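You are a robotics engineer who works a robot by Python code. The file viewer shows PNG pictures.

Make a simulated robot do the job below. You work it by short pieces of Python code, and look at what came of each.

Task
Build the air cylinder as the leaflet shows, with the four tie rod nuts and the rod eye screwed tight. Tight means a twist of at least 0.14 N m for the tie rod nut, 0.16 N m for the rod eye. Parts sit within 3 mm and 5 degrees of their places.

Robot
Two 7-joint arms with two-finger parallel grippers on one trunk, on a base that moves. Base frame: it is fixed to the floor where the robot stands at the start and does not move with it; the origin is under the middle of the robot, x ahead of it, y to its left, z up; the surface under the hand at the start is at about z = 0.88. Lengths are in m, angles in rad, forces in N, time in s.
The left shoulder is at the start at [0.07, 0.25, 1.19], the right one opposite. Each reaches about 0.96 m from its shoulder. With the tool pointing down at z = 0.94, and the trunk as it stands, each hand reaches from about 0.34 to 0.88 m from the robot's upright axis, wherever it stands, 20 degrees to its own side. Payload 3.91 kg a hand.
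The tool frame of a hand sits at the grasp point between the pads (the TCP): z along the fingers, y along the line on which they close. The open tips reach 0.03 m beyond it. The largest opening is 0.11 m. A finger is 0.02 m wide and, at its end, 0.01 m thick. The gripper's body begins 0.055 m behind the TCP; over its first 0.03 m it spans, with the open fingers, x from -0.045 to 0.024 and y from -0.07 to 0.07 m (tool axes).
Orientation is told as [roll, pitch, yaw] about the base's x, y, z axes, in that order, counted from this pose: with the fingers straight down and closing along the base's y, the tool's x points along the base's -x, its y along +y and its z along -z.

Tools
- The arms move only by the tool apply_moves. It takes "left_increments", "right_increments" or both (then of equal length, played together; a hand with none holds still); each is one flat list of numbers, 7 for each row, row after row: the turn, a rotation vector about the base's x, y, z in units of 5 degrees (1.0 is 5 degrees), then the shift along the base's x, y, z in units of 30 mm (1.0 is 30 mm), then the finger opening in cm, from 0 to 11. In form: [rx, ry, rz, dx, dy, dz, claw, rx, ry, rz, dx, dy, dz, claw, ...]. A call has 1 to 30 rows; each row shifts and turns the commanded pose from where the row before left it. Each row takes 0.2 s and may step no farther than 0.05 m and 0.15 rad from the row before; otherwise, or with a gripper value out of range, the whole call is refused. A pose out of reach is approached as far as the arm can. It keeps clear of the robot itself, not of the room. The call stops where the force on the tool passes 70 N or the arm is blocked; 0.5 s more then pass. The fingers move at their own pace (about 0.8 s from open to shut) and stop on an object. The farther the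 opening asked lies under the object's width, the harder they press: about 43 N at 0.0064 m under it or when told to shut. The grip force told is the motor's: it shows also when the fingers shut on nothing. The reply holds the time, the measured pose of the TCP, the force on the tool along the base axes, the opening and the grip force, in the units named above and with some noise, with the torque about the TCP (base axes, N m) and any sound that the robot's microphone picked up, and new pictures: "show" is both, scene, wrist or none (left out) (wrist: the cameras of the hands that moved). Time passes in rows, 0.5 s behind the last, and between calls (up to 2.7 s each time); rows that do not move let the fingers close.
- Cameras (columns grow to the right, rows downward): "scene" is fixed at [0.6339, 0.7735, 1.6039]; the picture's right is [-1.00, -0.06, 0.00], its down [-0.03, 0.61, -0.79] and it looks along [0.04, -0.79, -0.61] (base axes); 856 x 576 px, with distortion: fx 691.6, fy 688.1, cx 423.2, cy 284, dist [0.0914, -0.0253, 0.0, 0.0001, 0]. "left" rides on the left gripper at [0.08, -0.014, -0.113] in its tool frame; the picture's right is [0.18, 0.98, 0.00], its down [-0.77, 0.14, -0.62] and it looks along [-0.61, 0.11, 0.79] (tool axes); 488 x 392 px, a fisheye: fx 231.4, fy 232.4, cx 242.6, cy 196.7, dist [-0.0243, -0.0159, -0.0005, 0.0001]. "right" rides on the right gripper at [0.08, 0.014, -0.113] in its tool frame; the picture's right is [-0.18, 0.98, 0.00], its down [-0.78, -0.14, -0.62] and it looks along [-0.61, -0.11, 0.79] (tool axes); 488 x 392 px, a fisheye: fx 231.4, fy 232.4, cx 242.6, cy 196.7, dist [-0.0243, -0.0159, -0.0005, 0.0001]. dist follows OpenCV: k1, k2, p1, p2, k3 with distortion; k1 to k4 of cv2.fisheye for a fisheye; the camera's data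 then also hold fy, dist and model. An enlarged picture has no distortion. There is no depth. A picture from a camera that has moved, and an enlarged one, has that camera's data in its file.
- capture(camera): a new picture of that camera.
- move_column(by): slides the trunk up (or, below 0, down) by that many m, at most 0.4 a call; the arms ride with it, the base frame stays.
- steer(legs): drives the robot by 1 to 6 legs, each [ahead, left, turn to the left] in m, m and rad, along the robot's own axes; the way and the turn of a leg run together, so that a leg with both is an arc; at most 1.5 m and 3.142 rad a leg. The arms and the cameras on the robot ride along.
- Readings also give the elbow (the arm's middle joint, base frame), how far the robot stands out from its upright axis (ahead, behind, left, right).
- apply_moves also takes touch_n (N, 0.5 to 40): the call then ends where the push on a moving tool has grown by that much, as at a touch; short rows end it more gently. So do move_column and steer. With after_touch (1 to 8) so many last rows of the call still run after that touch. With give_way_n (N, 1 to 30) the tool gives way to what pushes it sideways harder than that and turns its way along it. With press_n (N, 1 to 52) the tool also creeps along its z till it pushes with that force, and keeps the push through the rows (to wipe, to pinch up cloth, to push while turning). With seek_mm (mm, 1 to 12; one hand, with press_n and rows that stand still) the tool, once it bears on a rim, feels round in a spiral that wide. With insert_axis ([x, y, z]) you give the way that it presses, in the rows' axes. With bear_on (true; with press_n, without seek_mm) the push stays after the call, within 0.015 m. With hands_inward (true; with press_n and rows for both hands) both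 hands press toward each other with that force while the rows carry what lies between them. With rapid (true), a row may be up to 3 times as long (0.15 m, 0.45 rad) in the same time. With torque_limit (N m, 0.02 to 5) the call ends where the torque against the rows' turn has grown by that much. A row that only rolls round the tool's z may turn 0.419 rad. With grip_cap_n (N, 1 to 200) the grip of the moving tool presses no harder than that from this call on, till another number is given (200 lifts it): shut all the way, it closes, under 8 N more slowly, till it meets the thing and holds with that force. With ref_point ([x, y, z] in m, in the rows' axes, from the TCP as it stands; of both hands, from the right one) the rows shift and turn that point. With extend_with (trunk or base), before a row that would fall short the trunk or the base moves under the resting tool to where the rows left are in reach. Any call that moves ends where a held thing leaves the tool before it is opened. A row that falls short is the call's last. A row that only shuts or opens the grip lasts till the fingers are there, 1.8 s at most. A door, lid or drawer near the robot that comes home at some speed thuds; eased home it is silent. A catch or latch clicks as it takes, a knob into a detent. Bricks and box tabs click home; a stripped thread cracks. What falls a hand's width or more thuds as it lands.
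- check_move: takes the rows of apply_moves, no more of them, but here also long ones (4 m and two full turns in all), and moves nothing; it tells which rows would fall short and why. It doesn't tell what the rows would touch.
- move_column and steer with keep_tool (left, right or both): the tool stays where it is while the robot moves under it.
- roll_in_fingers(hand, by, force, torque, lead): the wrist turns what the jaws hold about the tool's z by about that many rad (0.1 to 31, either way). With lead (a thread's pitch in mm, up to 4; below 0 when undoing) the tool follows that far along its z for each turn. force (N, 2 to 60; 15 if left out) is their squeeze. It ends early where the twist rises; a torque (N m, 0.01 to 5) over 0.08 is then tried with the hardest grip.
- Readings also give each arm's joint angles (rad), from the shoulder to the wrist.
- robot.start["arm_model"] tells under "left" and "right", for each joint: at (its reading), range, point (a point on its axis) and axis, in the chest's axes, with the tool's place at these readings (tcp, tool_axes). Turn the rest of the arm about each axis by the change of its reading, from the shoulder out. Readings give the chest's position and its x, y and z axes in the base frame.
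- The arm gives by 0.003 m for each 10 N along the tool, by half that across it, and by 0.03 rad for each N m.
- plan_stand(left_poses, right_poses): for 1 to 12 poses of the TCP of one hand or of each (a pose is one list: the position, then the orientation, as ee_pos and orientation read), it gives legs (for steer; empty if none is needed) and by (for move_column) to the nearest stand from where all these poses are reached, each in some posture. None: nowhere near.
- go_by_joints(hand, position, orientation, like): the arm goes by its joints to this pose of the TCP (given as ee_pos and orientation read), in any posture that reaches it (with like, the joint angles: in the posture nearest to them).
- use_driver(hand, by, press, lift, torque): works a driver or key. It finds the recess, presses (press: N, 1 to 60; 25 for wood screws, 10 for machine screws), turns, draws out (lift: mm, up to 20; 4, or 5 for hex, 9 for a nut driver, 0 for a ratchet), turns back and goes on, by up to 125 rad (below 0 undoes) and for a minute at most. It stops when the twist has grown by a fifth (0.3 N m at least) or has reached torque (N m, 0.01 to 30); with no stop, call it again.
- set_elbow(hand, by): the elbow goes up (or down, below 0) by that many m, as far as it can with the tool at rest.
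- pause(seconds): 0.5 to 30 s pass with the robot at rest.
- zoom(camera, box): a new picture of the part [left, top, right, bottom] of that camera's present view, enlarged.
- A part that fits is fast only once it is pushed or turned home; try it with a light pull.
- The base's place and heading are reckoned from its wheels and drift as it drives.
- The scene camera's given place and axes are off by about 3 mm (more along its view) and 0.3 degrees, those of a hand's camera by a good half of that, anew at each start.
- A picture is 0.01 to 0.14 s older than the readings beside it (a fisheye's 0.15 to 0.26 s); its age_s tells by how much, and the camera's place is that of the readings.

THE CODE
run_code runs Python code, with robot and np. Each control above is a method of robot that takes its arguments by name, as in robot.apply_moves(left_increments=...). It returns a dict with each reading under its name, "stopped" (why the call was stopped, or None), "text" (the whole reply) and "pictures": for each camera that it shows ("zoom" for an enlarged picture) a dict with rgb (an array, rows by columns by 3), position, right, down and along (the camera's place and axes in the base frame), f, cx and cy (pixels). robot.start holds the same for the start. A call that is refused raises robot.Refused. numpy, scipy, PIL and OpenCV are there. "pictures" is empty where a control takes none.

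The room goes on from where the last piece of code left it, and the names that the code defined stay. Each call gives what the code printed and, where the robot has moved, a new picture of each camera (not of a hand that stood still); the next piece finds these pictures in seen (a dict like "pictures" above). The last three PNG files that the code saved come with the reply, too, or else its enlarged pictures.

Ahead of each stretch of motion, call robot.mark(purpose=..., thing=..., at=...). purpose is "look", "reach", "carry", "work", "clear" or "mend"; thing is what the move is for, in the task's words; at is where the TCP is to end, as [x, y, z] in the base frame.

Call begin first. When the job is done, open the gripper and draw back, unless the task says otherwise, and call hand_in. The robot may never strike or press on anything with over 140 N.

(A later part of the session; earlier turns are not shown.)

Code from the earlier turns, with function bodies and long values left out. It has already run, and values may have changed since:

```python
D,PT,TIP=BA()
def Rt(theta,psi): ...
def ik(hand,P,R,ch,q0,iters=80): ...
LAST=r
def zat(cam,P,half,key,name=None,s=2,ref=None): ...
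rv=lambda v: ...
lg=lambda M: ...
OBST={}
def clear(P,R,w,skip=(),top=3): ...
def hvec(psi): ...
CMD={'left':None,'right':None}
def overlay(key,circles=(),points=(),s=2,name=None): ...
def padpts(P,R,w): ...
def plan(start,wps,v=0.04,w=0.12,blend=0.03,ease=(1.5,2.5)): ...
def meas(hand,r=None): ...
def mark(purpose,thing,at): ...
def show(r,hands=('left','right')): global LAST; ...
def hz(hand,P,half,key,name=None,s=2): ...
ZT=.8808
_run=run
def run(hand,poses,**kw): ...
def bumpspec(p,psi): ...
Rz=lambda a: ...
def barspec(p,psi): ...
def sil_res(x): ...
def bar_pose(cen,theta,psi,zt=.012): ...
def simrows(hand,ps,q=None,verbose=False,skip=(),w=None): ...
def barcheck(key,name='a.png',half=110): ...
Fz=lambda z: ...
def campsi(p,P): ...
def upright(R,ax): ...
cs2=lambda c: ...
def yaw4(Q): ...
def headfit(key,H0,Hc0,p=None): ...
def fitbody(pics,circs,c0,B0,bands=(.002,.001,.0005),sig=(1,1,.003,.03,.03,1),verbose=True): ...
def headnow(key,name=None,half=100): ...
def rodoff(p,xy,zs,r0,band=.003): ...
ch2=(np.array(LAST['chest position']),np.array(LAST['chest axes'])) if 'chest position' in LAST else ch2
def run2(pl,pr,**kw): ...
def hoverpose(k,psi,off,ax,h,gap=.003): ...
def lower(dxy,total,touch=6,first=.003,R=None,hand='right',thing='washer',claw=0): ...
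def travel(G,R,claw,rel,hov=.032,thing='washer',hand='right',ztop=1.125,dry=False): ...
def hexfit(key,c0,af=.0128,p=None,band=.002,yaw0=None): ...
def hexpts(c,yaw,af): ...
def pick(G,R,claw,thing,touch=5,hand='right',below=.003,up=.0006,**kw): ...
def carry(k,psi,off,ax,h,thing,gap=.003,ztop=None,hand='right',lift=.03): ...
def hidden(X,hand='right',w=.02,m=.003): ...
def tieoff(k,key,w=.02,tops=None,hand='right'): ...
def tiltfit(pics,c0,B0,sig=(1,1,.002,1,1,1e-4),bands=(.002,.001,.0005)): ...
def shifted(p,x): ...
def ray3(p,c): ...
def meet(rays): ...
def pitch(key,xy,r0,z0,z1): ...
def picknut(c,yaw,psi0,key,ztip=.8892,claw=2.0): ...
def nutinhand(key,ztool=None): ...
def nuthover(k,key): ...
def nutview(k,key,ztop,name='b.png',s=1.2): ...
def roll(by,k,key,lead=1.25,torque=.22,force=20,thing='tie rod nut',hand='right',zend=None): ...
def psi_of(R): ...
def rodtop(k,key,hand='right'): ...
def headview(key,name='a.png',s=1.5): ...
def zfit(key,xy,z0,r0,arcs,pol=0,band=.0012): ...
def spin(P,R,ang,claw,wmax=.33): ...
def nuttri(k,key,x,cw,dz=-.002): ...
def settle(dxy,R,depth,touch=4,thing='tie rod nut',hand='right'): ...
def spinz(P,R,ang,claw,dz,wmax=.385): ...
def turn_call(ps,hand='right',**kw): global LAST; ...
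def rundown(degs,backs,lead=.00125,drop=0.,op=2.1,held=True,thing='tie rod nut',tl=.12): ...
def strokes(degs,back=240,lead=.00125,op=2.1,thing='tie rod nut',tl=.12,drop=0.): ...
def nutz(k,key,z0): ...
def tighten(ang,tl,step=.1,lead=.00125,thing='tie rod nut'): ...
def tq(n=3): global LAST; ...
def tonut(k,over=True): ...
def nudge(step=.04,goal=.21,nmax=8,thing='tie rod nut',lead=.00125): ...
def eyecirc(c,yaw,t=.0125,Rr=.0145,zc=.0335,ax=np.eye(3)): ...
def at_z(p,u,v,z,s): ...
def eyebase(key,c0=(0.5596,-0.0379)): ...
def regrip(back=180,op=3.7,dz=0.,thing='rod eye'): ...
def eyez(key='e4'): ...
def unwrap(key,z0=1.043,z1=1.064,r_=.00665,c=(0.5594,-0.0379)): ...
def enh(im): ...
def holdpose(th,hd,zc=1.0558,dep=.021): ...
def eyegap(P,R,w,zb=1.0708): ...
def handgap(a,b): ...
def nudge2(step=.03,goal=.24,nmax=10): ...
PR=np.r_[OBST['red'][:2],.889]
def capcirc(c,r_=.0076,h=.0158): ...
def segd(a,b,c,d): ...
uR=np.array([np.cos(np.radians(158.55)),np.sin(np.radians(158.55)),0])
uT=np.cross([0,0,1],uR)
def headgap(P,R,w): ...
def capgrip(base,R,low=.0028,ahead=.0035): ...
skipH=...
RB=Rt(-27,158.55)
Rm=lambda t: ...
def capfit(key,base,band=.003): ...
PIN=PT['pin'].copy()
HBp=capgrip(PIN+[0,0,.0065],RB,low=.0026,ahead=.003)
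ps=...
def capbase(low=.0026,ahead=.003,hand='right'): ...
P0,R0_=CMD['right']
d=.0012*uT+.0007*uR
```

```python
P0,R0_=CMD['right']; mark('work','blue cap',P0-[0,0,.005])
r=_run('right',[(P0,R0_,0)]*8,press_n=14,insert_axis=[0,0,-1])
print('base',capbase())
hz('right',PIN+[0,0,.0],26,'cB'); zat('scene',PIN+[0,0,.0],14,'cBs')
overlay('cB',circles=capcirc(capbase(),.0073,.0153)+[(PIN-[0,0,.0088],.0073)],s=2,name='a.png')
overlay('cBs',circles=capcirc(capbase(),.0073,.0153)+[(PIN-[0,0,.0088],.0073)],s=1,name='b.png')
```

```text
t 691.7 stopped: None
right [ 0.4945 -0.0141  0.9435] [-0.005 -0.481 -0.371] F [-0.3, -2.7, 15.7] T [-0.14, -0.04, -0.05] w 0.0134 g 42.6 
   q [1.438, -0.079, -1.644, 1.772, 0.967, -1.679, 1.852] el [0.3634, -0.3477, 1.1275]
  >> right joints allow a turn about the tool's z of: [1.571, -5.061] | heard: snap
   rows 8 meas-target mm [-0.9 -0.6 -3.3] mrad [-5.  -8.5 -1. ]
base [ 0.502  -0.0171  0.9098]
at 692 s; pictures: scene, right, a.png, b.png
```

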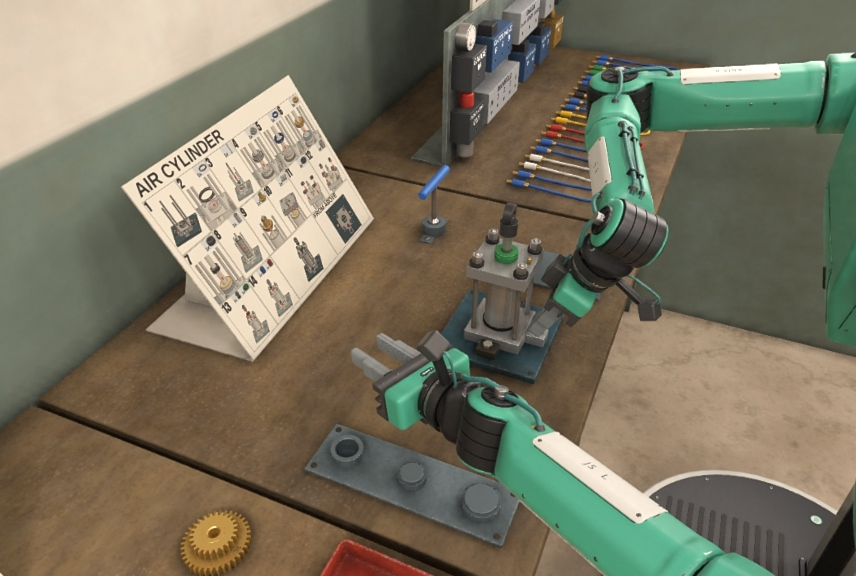

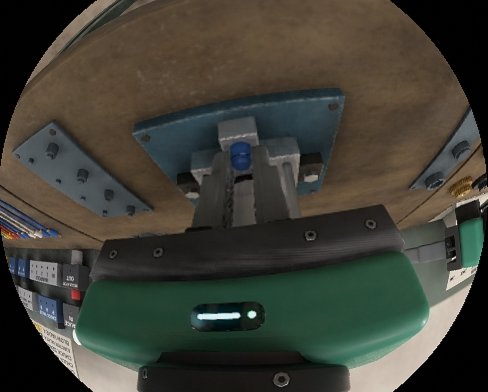

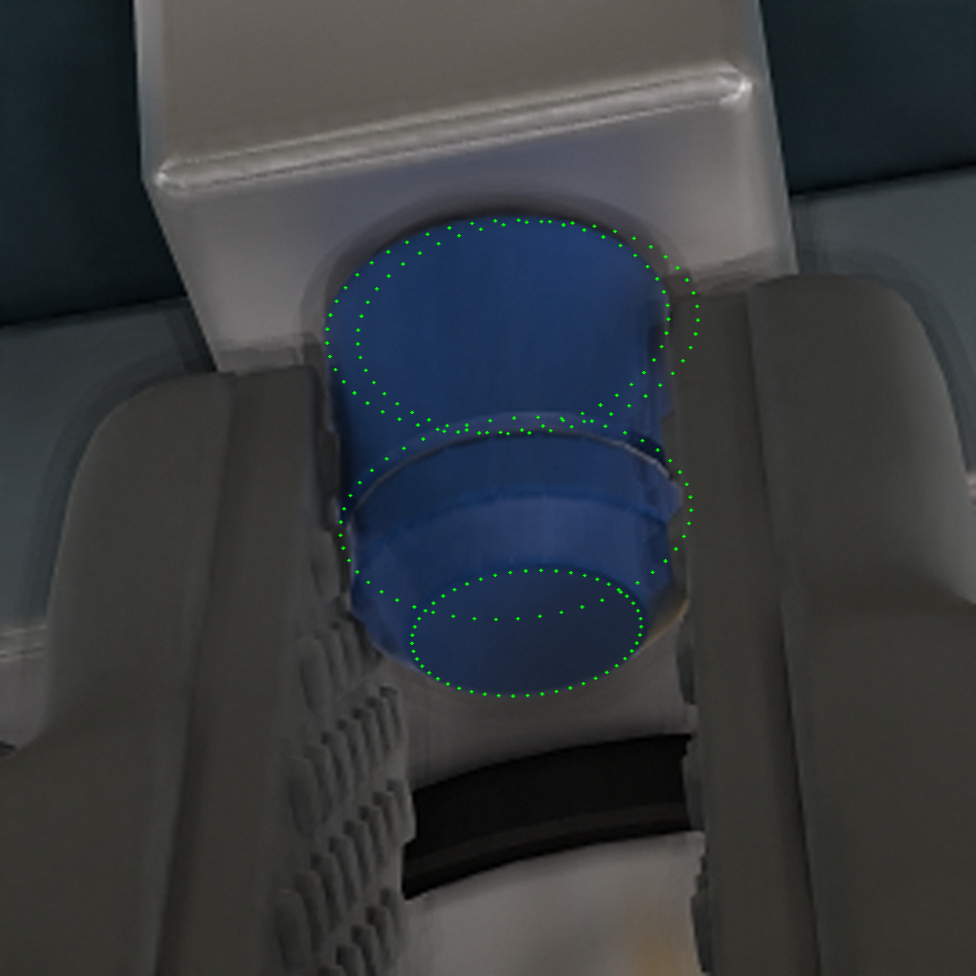

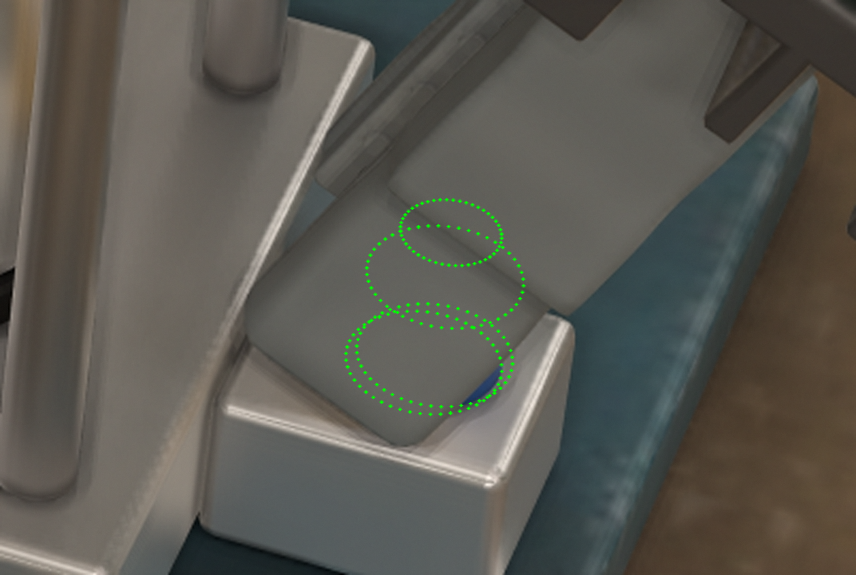

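```python
r=robot.pause(seconds=.5); show(r,['right'])
```

```text
t 692.2 stopped: None
right [ 0.4945 -0.0141  0.9435] [-0.006 -0.481 -0.371] F [-1.3, -3.0, 15.2] T [-0.11, -0.03, -0.05] w 0.0134 g 43.3 
   q [1.438, -0.079, -1.644, 1.772, 0.969, -1.679, 1.852] el [0.3634, -0.3477, 1.1275]
at 692 s; pictures: scene
```

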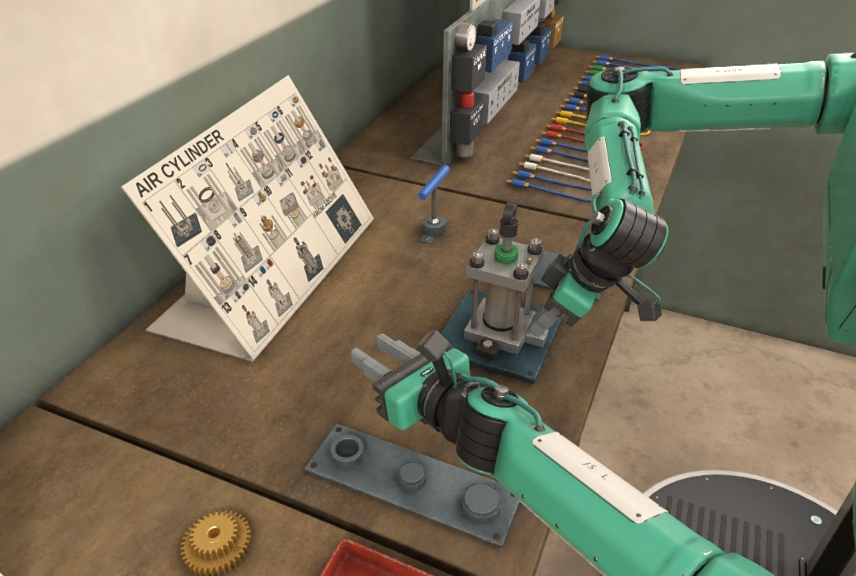

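```python
def lightpull(thing,first=.003,step=.0008,goal=2.8,n=8,hand='right'):
    P0,R=CMD[hand]; mark('work',thing,P0+[0,0,.001]); z0=meas(hand)[0][2]; up=0; out=[]
    for i in range(n):
        d=first if i==0 else step; up+=d
        r=robot.apply_moves(**{hand+'_increments':[0,0,0,0,0,d/.03/2,0]*2},show='none'); globals()['LAST']=r
        ex=[l for l in r['text'].split('\n') if 'heard' in l]
        out.append((round(up*1e3,1),r[hand+'_ft_force'],round((r[hand+'_ee_pos'][2]-z0)*1e3,1),ex))
        if r[hand+'_ft_force'][2]<-goal or r[hand+'_ee_pos'][2]-z0>.004: break
    for o in out: print(o)
    CMD[hand]=(meas(hand)[0],R); return r
r=lightpull('blue cap',first=.0035)
hz('right',PIN+[0,0,.0],26,'cB','a.png',s=2); zat('scene',PIN+[0,0,.0],14,'cBs','b.png',s=1)
```

```text
(3.5, [-1.1, -2.0, 5.3], np.float64(0.1), [])
(4.3, [-0.5, -2.2, 1.3], np.float64(0.1), [])
(5.1, [-0.8, -3.5, 0.3], np.float64(0.1), [])
(5.9, [-1.3, -2.2, 0.6], np.float64(0.1), [])
(6.7, [-2.4, -1.2, -3.8], np.float64(0.1), [])
at 695 s; pictures: scene, a.png, b.png
```

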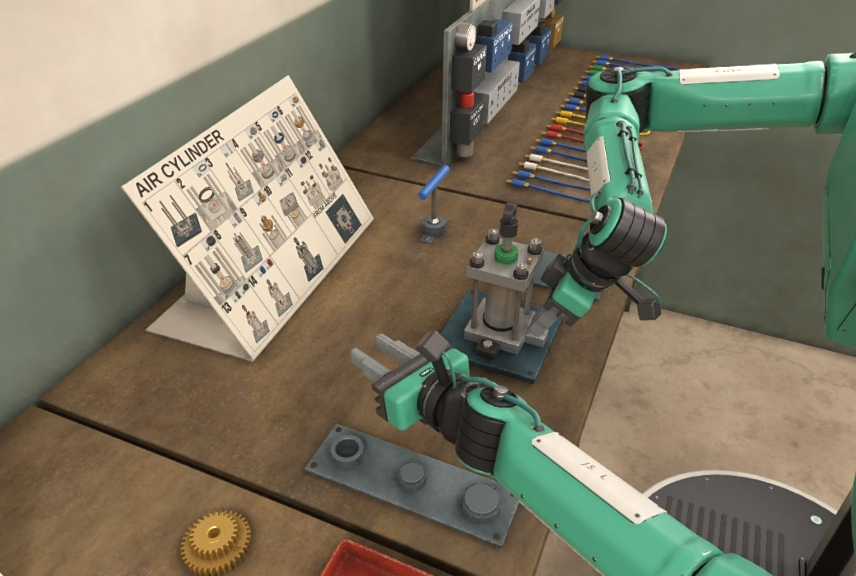

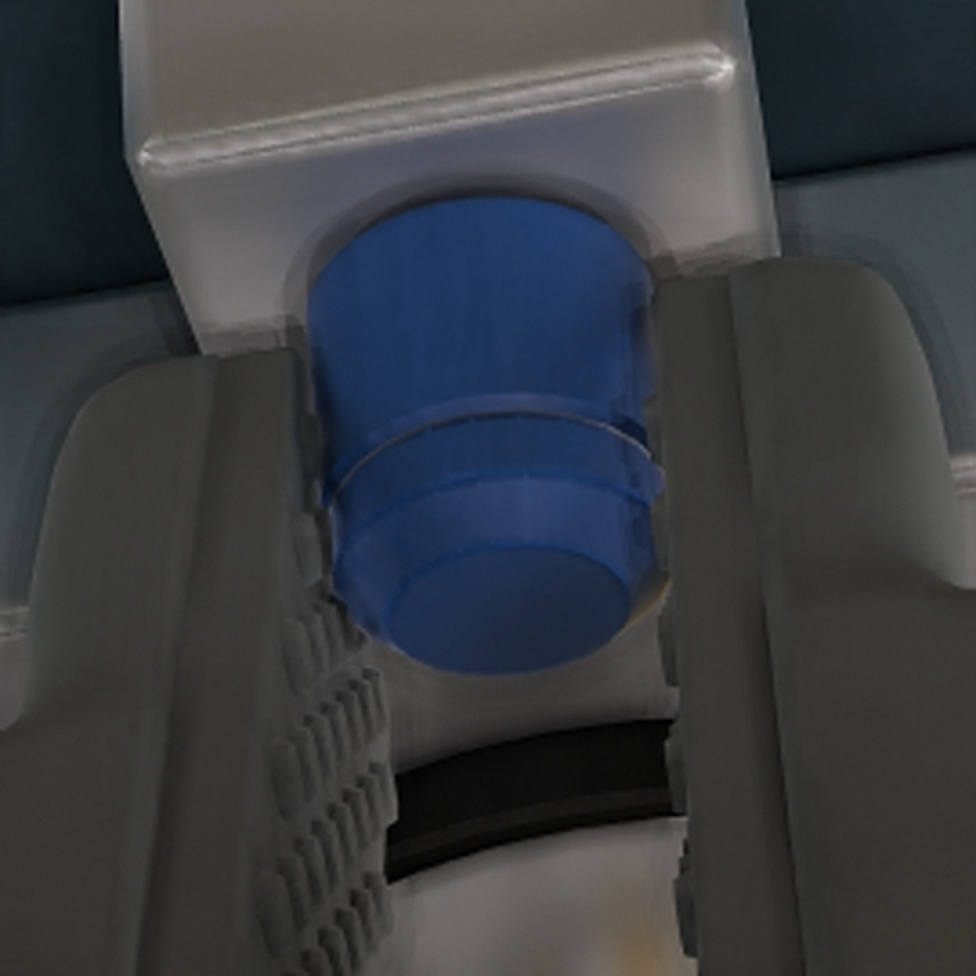

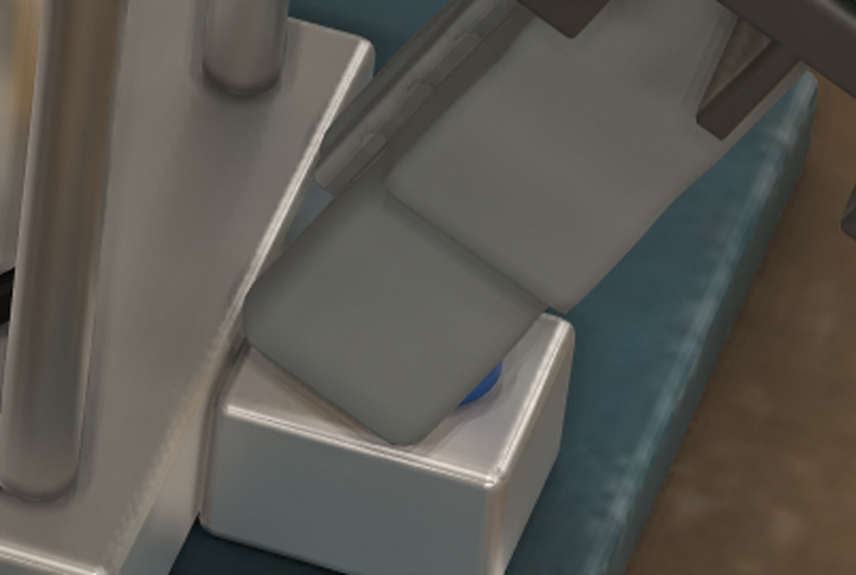

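```python
OBST['bluecapon']=(*PIN[:2],.0074,.925)
zat('scene',PR,12,'csR'); csR=capfit('csR',np.r_[PR[:2],ZT-.0005]); PRb=np.r_[csR[:2],ZT]; print(PRb)
HPb=np.r_[OBST['hpin'][:2],1.0287]
for th in (-8,-12):
    RR=Rt(th,158.55); GR=capgrip(PRb,RR,low=.002,ahead=.0065); GP=capgrip(HPb,RR,low=.002,ahead=.0065)
    P0,R0_=CMD['right']
    ps=plan((P0,R0_,2.4),[(P0-.035*R0_[:,2],R0_,2.4,.02),(P0+.06*uR+.05*uT+[0,0,.045],R0_,2.5),(GR-.065*RR[:,2],RR,2.6),(GR,RR,2.6,.02),(GR+[0,0,.06],RR,1.46),(GP+.03*uR+.05*uT+[0,0,.035],RR,1.46),(GP+[0,0,.02],RR,1.46)])
    simrows('right',ps,skip=skipH+('red','bluecapon'))
    print(th,clear(GP,RR,.021,skip=('hpin',),top=6))
    print(ik('right',GR,RR,ch2,np.array(LAST['right_joint angles']))[0])
```

```text
csR top off mm [ 1.26 -0.84] r 4.77 0.23070652768050023 73
[ 0.3274 -0.3041  0.8808]
rows 25 max err 0.0001 max step 0.13 min|j6| 1.57 arm (74, 'nuttNR', 0) hand ((21.7, 'tips', 'table'), 12) end [ 1.61 -0.07 -1.41  1.53  1.47 -1.73  1.6 ] [ 0.37 -0.36  1.21]
-8 [(1.5, 'tips', 'watNR'), (1.5, 'tips', 'watNL'), (1.9, 'tips', 'headon'), (4.3, 'tips', 'nuttNR'), (4.3, 'tips', 'nuttNL'), (6.3, 'tips', 'wiper')]
[ 1.3537  0.8446 -1.6349  2.3414  1.1691 -1.5035  1.532 ]
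rows 25 max err 0.0001 max step 0.13 min|j6| 1.57 arm (74, 'nuttNR', 0) hand ((21.3, 'tips', 'table'), 12) end [ 1.62 -0.07 -1.42  1.58  1.41 -1.73  1.63] [ 0.37 -0.36  1.21]
-12 [(1.5, 'tips', 'watNR'), (1.6, 'tips', 'watNL'), (1.8, 'tips', 'headon'), (4.3, 'tips', 'nuttNR'), (4.3, 'tips', 'nuttNL'), (6.5, 'tips', 'wiper')]
[ 1.3669  0.8473 -1.6696  2.3806  1.0845 -1.4965  1.5796]
at 695 s; pictures: 1058_zoom.png
```

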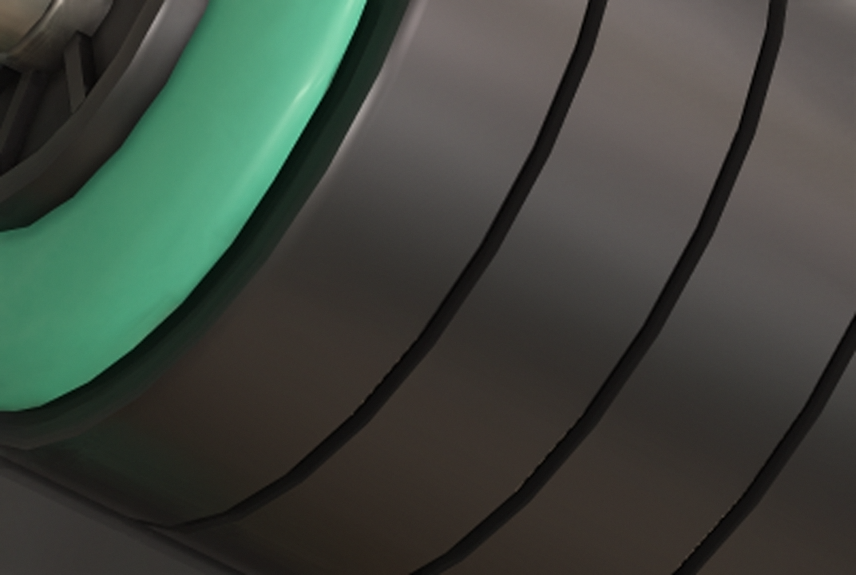

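```python
PRb=np.array([.3259,-.3038,ZT]); RR=Rt(-10,158.55); GR=capgrip(PRb,RR,low=.002,ahead=.0065); HR=GR-.028*RR[:,2]+[0,0,.002]
P0,R0_=CMD['right']; Rm=lambda t: rv(t*lg(RR@R0_.T))@R0_
ps=[(P0,R0_,2.3)]+plan((P0,R0_,2.3),[(P0-.032*R0_[:,2],R0_,2.3,.018),(P0+.065*uR+.05*uT+[0,0,.048],Rm(.1),2.5,.035),(HR-.04*RR[:,2],RR,2.6,.04),(HR,RR,2.6,.02)],blend=.025)
simrows('right',ps,skip=skipH+('bluecapon',)); print(min(headgap(p,R,.023) for p,R,c in ps))
mark('reach','red cap',GR)
r=run('right',ps)
hz('right',PRb+[0,0,.008],22,'cR'); zat('scene',PRb+[0,0,.015],18,'cRs'); zat('scene',PIN,18,'pinS','c.png',s=1)
cb=capfit('cR',PRb-[0,0,.0005]); cs=capfit('cRs',PRb-[0,0,.0005])
overlay('cR',circles=capcirc(cb+[0,0,.0005],.0073,.0153),points=padpts(*CMD['right'],.0256+.002),s=2,name='a.png')
overlay('cRs',circles=capcirc(cs+[0,0,.0005],.0073,.0153),points=padpts(*CMD['right'],.0256+.019),s=2,name='b.png')
```

```text
rows 16 max err 0.0001 max step 0.13 min|j6| 1.59 arm (69, 'nuttNR', 0) hand ((16.4, 'tips', 'red'), 15) end [ 1.33  0.85 -1.52  2.4   1.19 -1.59  1.55] [ 0.13 -0.62  1.13]
(np.float64(12.9), 'box')
t 700.2 stopped: None
right [ 0.3202 -0.3008  0.9449] [ 0.001 -0.175 -0.372] F [0.3, 0.0, 0.0] T [-0.05, 0.04, -0.02] w 0.0254 g 0.0 
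   q [1.487, 0.852, -1.655, 2.41, 1.246, -1.515, 1.587] el [0.1342, -0.6259, 1.1552]
  >> right joints allow a turn about the tool's z of: [1.396, -4.712]
   rows 16 meas-target mm [0.9 0.4 1.3] mrad [ 0.7 -0.8  2.5]
   sync [0.7 1.1 1.2] [ 0.9 -0.2  1.7]
cR top off mm [-2.4  -1.12] r 4.93 0.1522260583883136 90
cRs top off mm [-0.68 -0.02] r 4.91 0.13353695062307153 90
at 700 s; pictures: scene, right, c.png, a.png, b.png
```

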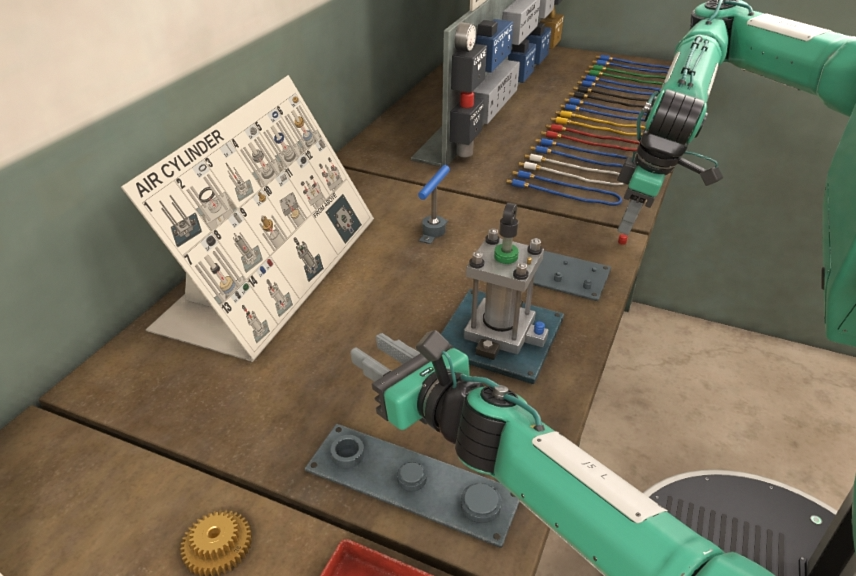

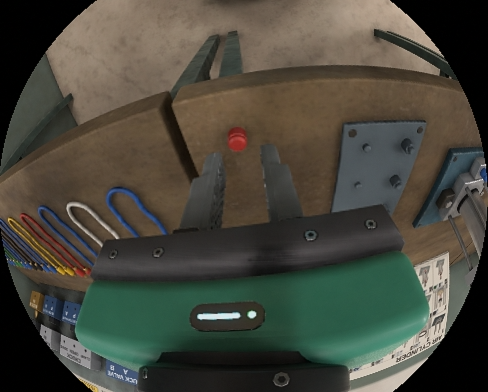

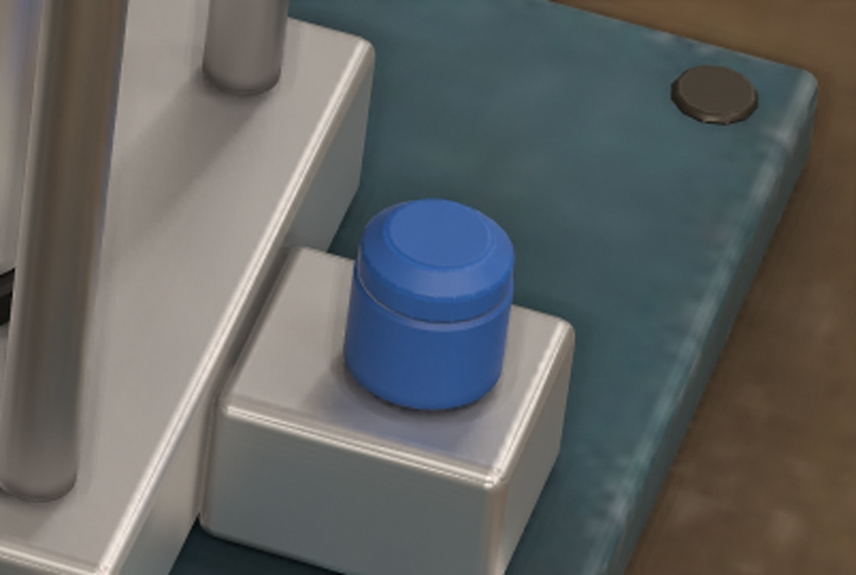

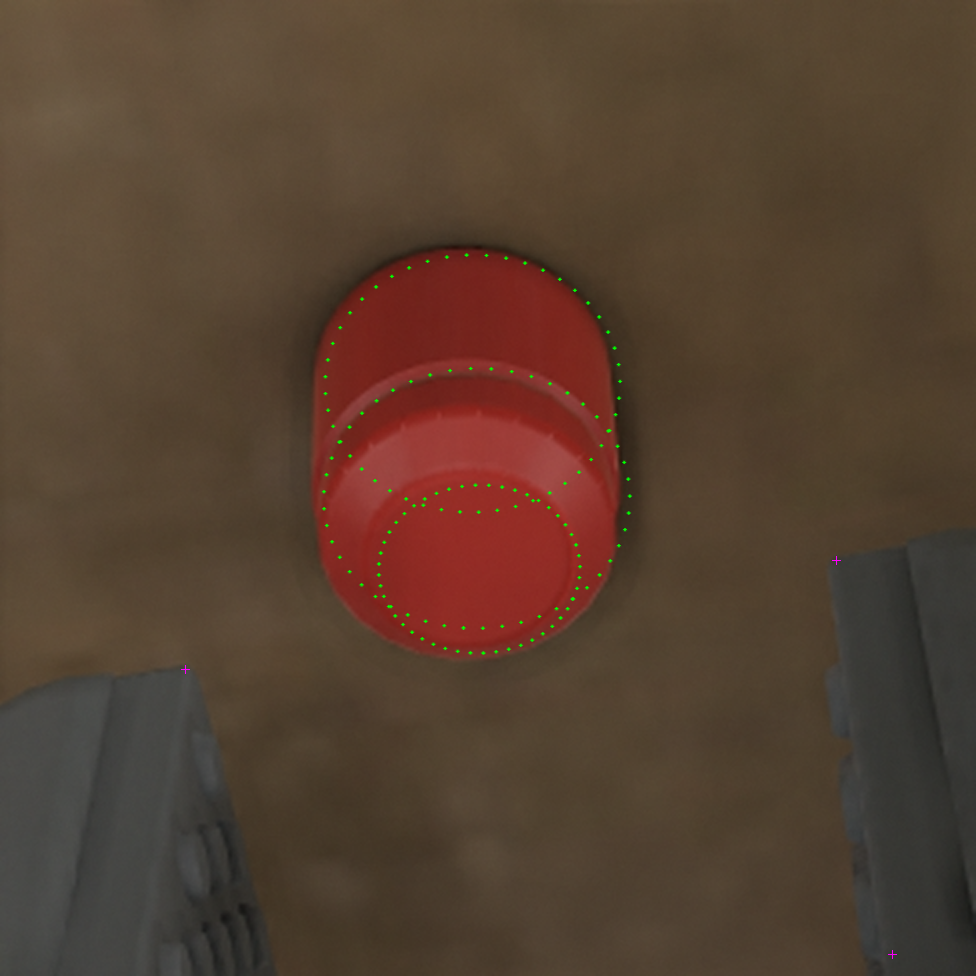

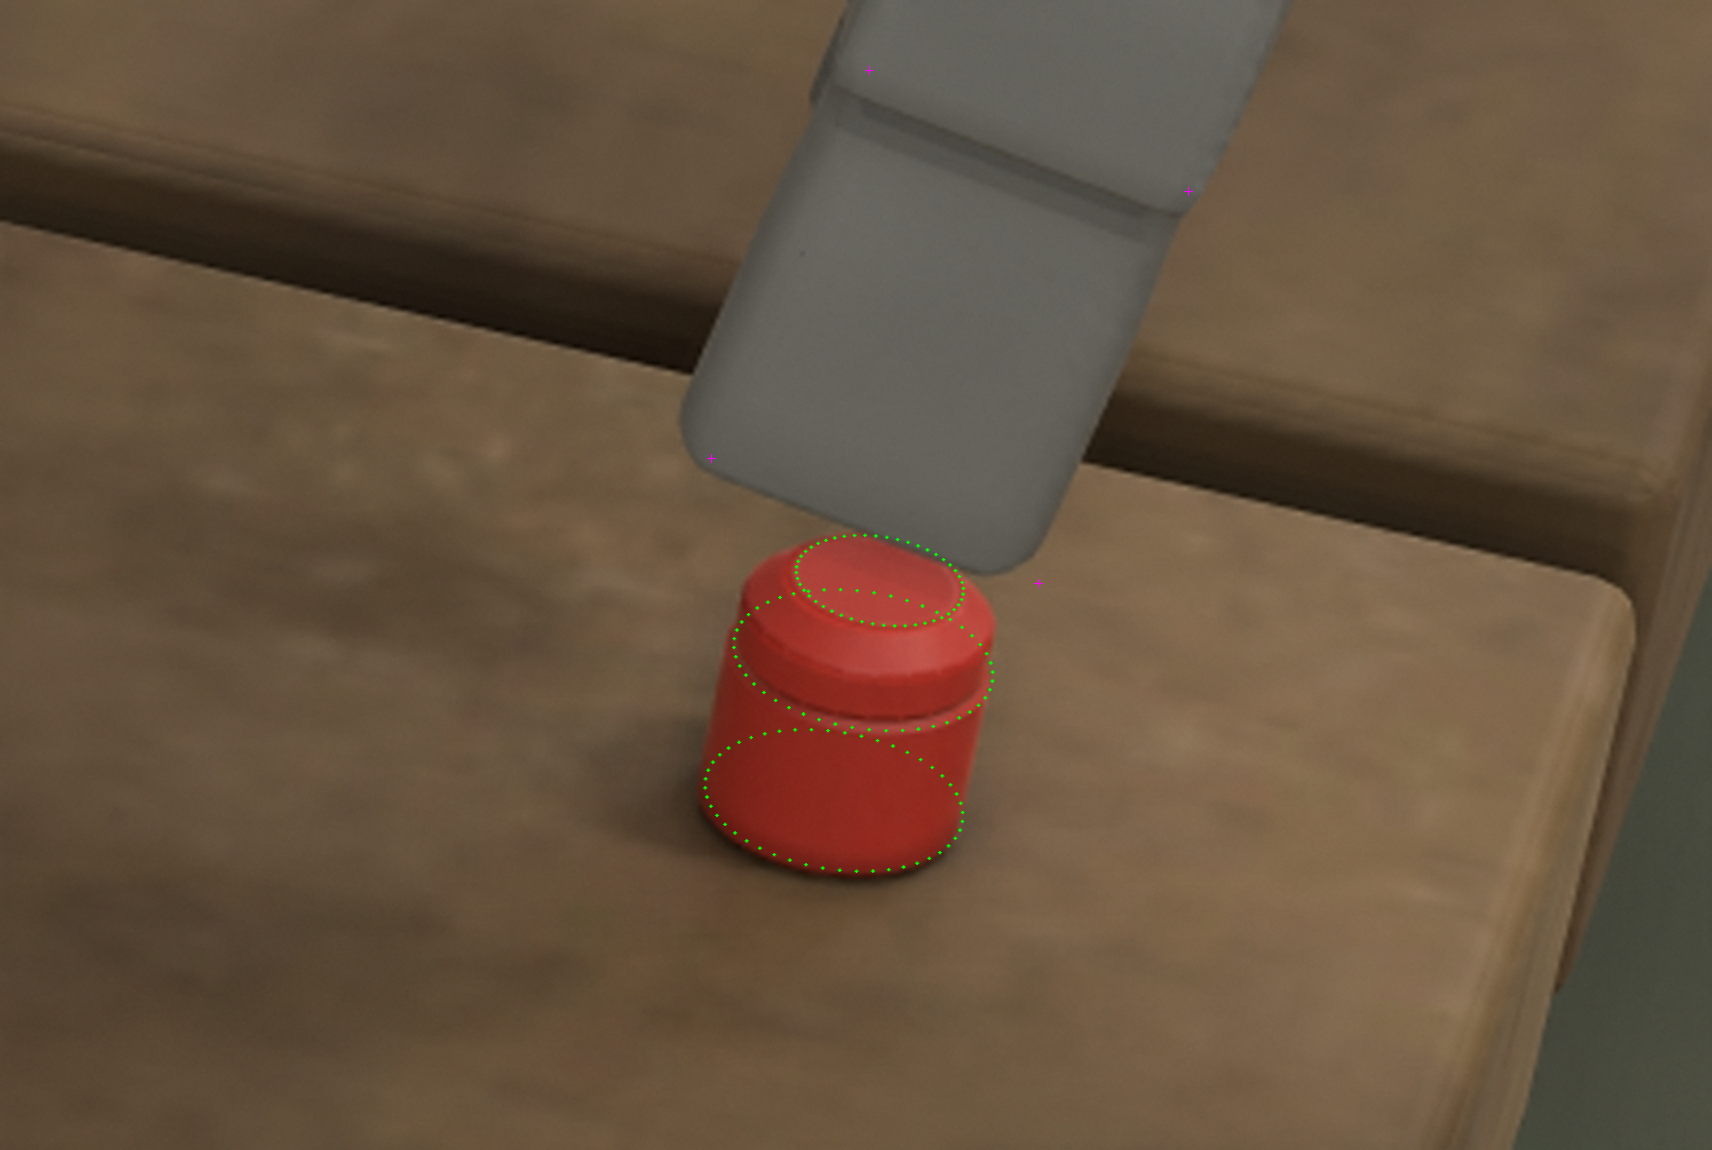

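```python
PRh=PRb+.0024*uT+.0014*uR+[0,0,-.0011]
GR=capgrip(PRh,RR,low=.0018,ahead=.0065)
P0,R0_=CMD['right']
ps=plan((P0,R0_,2.6),[(GR-.014*RR[:,2],RR,2.5),(GR,RR,2.3)],v=.006,blend=.01,ease=(1,2))
mark('reach','red cap',GR)
r=run('right',ps,touch_n=5)
hz('right',PRb+[0,0,.008],24,'cR'); cb=capfit('cR',PRh)
overlay('cR',circles=capcirc(capbase(.0018,.0065),.0073,.0153),points=padpts(*CMD['right'],.025),s=2,name='a.png')
zat('scene',PRb+[0,0,.012],18,'cRs'); overlay('cRs',circles=capcirc(cs+[0,0,.0005],.0073,.0153),points=padpts(*CMD['right'],.023+.019),s=1,name='b.png')
```

```text
t 702.1 stopped: None
right [ 0.3227 -0.3044  0.9127] [ 0.001 -0.174 -0.372] F [0.1, -0.1, 0.9] T [-0.01, 0.01, -0.02] w 0.0234 g 0.1 
   q [1.424, 0.855, -1.693, 2.382, 1.159, -1.48, 1.573] el [0.1322, -0.627, 1.1404]
  >> right joints allow a turn about the tool's z of: [1.745, -4.887]
   rows 7 meas-target mm [ 1.1  0.3 -0. ] mrad [1.1 0.1 2.5]
   sync [1.1 0.5 0.4] [1.4 1.  1.9]
cR top off mm [-1.3   0.09] r 5.0 0.14003622084565073 90
at 702 s; pictures: scene, right, a.png, b.png
```

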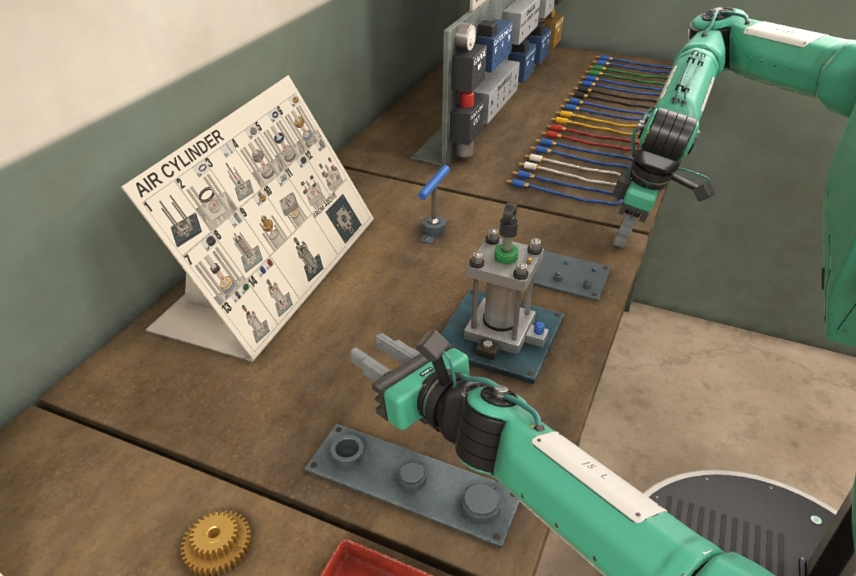

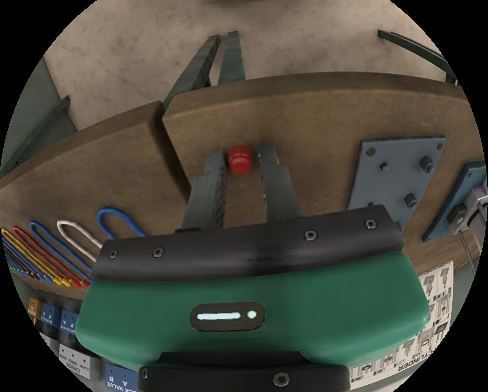

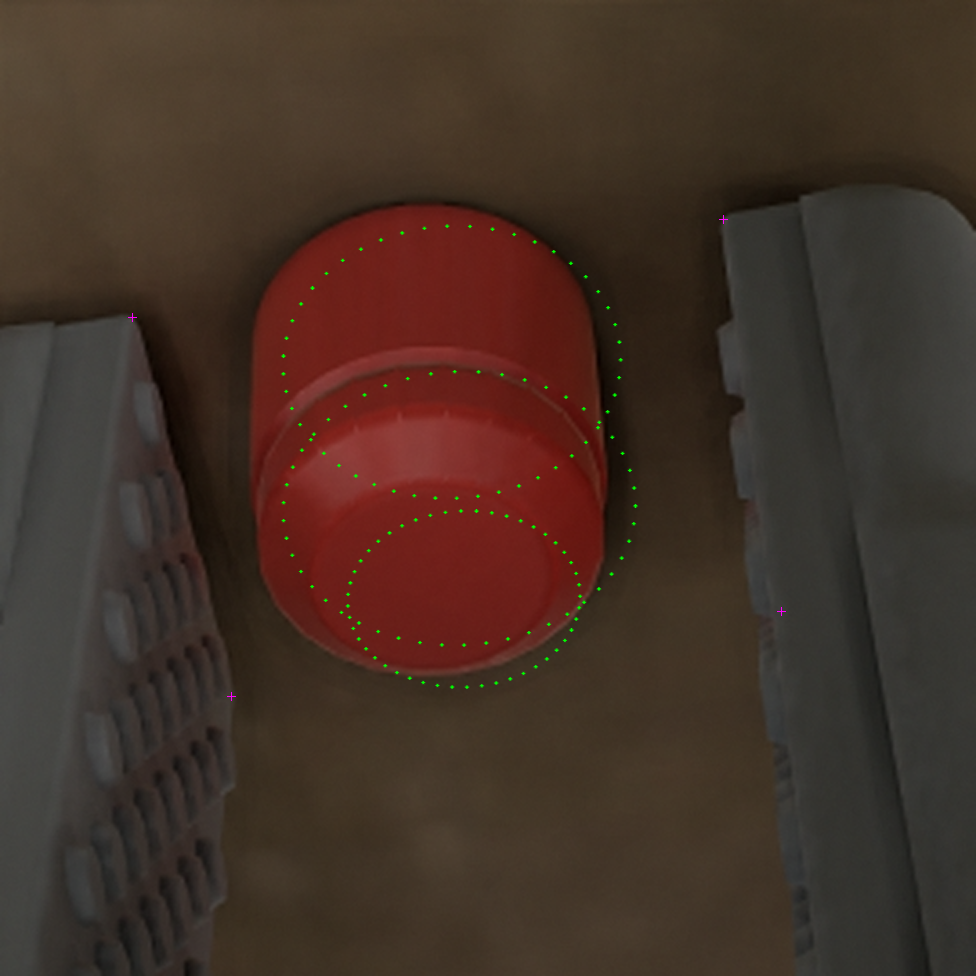

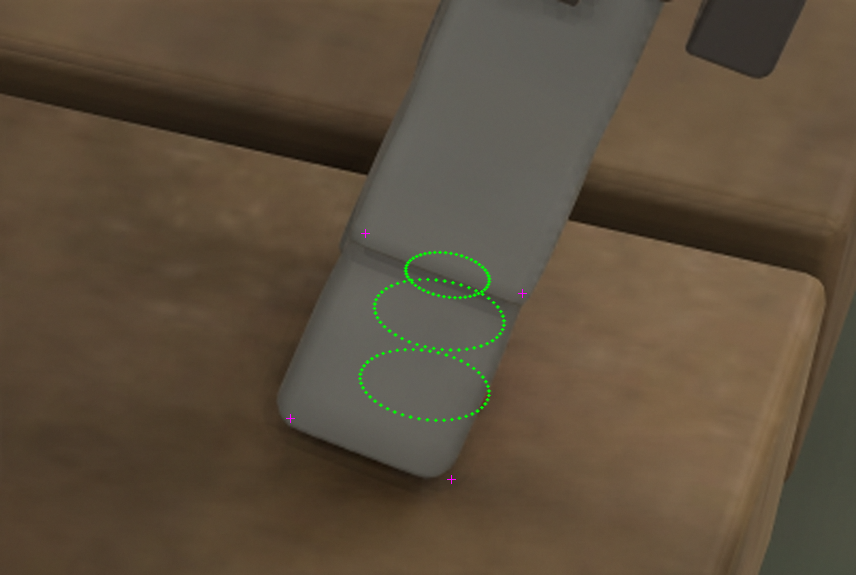

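```python
P0,R0_=CMD['right']; Pg=P0+.0009*uT
mark('reach','red cap',Pg)
r=run('right',[(Pg,R0_,1.9),(Pg,R0_,0),(Pg,R0_,0)])
hz('right',PRb+[0,0,.008],24,'cR')
overlay('cR',circles=capcirc(capbase(.0022,.0055),.0073,.0153),s=1,name='c.png')
if .012<r['right_grip_width']<.0155:
    OBST.pop('red',None)
    HPIN=np.r_[OBST['hpin'][:2],1.0377]
    HRp=capgrip(HPIN+[0,0,.0075],RR,low=.0022,ahead=.0055)
    P0,R0_=CMD['right']
    ps=plan((P0,R0_,0),[(P0+[0,0,.05],RR,0,.022),(HRp+.06*uR+.05*uT+[0,0,.02],RR,0,.038),(HRp+.008*uR+[0,0,.018],RR,0,.02),(HRp,RR,0,.01)],blend=.03)
    simrows('right',ps[2:],skip=('hpin',),w=.0146); print(min(headgap(p,R,.0146) for p,R,c in ps))
    if min(clear(p,R,.0146,('hpin',),1)[0][0] for p,R,c in ps[2:])>4:
        mark('carry','red cap',HRp-[0,0,.0165]); r=run('right',ps)
        hz('right',HPIN+[0,0,.006],26,'cR'); zat('scene',HPIN+[0,0,.006],14,'cRs')
        cc=capcirc(capbase(.0022,.0055),.0073,.0153)+[(HPIN,.0016),(HPIN-[0,0,.009],.003)]
        overlay('cR',circles=cc,s=2,name='a.png'); overlay('cRs',circles=cc,points=padpts(*CMD['right'],.0135+.019),s=2,name='b.png')
```

```text
t 703.2 stopped: None
right [ 0.3228 -0.3047  0.9125] [-0.002 -0.171 -0.374] F [0.6, -0.6, 0.3] T [0.01, -0.02, 0.01] w 0.0138 g 43.0 
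   q [1.424, 0.855, -1.693, 2.381, 1.161, -1.482, 1.571] el [0.1324, -0.6254, 1.1395]
  >> right joints allow a turn about the tool's z of: [1.745, -4.887]
   rows 3 meas-target mm [ 0.9  0.6 -0.4] mrad [-1.3  3.5 -1. ]
   sync [ 0.9  0.7 -0. ] [-0.6  3.6 -0.4]
rows 16 max err 0.0001 max step 0.12 min|j6| 1.53 arm (103, 'eye', 15) hand ((7.6, 'tips', 'eye'), 15) end [ 1.68 -0.06 -1.49  1.55  1.51 -1.65  1.62] [ 0.36 -0.36  1.24]
(np.float64(18.5), 'tips')
t 707.7 stopped: None
right [ 0.526  -0.0251  1.0796] [-0.001 -0.179 -0.382] F [0.6, -0.6, 0.5] T [0.03, -0.01, -0.01] w 0.0137 g 43.7 
   q [1.684, -0.051, -1.489, 1.574, 1.503, -1.658, 1.641] el [0.3653, -0.3598, 1.2379]
  >> right joints allow a turn about the tool's z of: [1.396, -4.538]
   rows 18 meas-target mm [0.1 0.1 1. ] mrad [-2.6 -3.8 -7.8]
   sync [-0.9  0.6  0.9] [ 0.1 -4.2 -8.4]
at 708 s; pictures: scene, right, c.png, a.png, b.png
```

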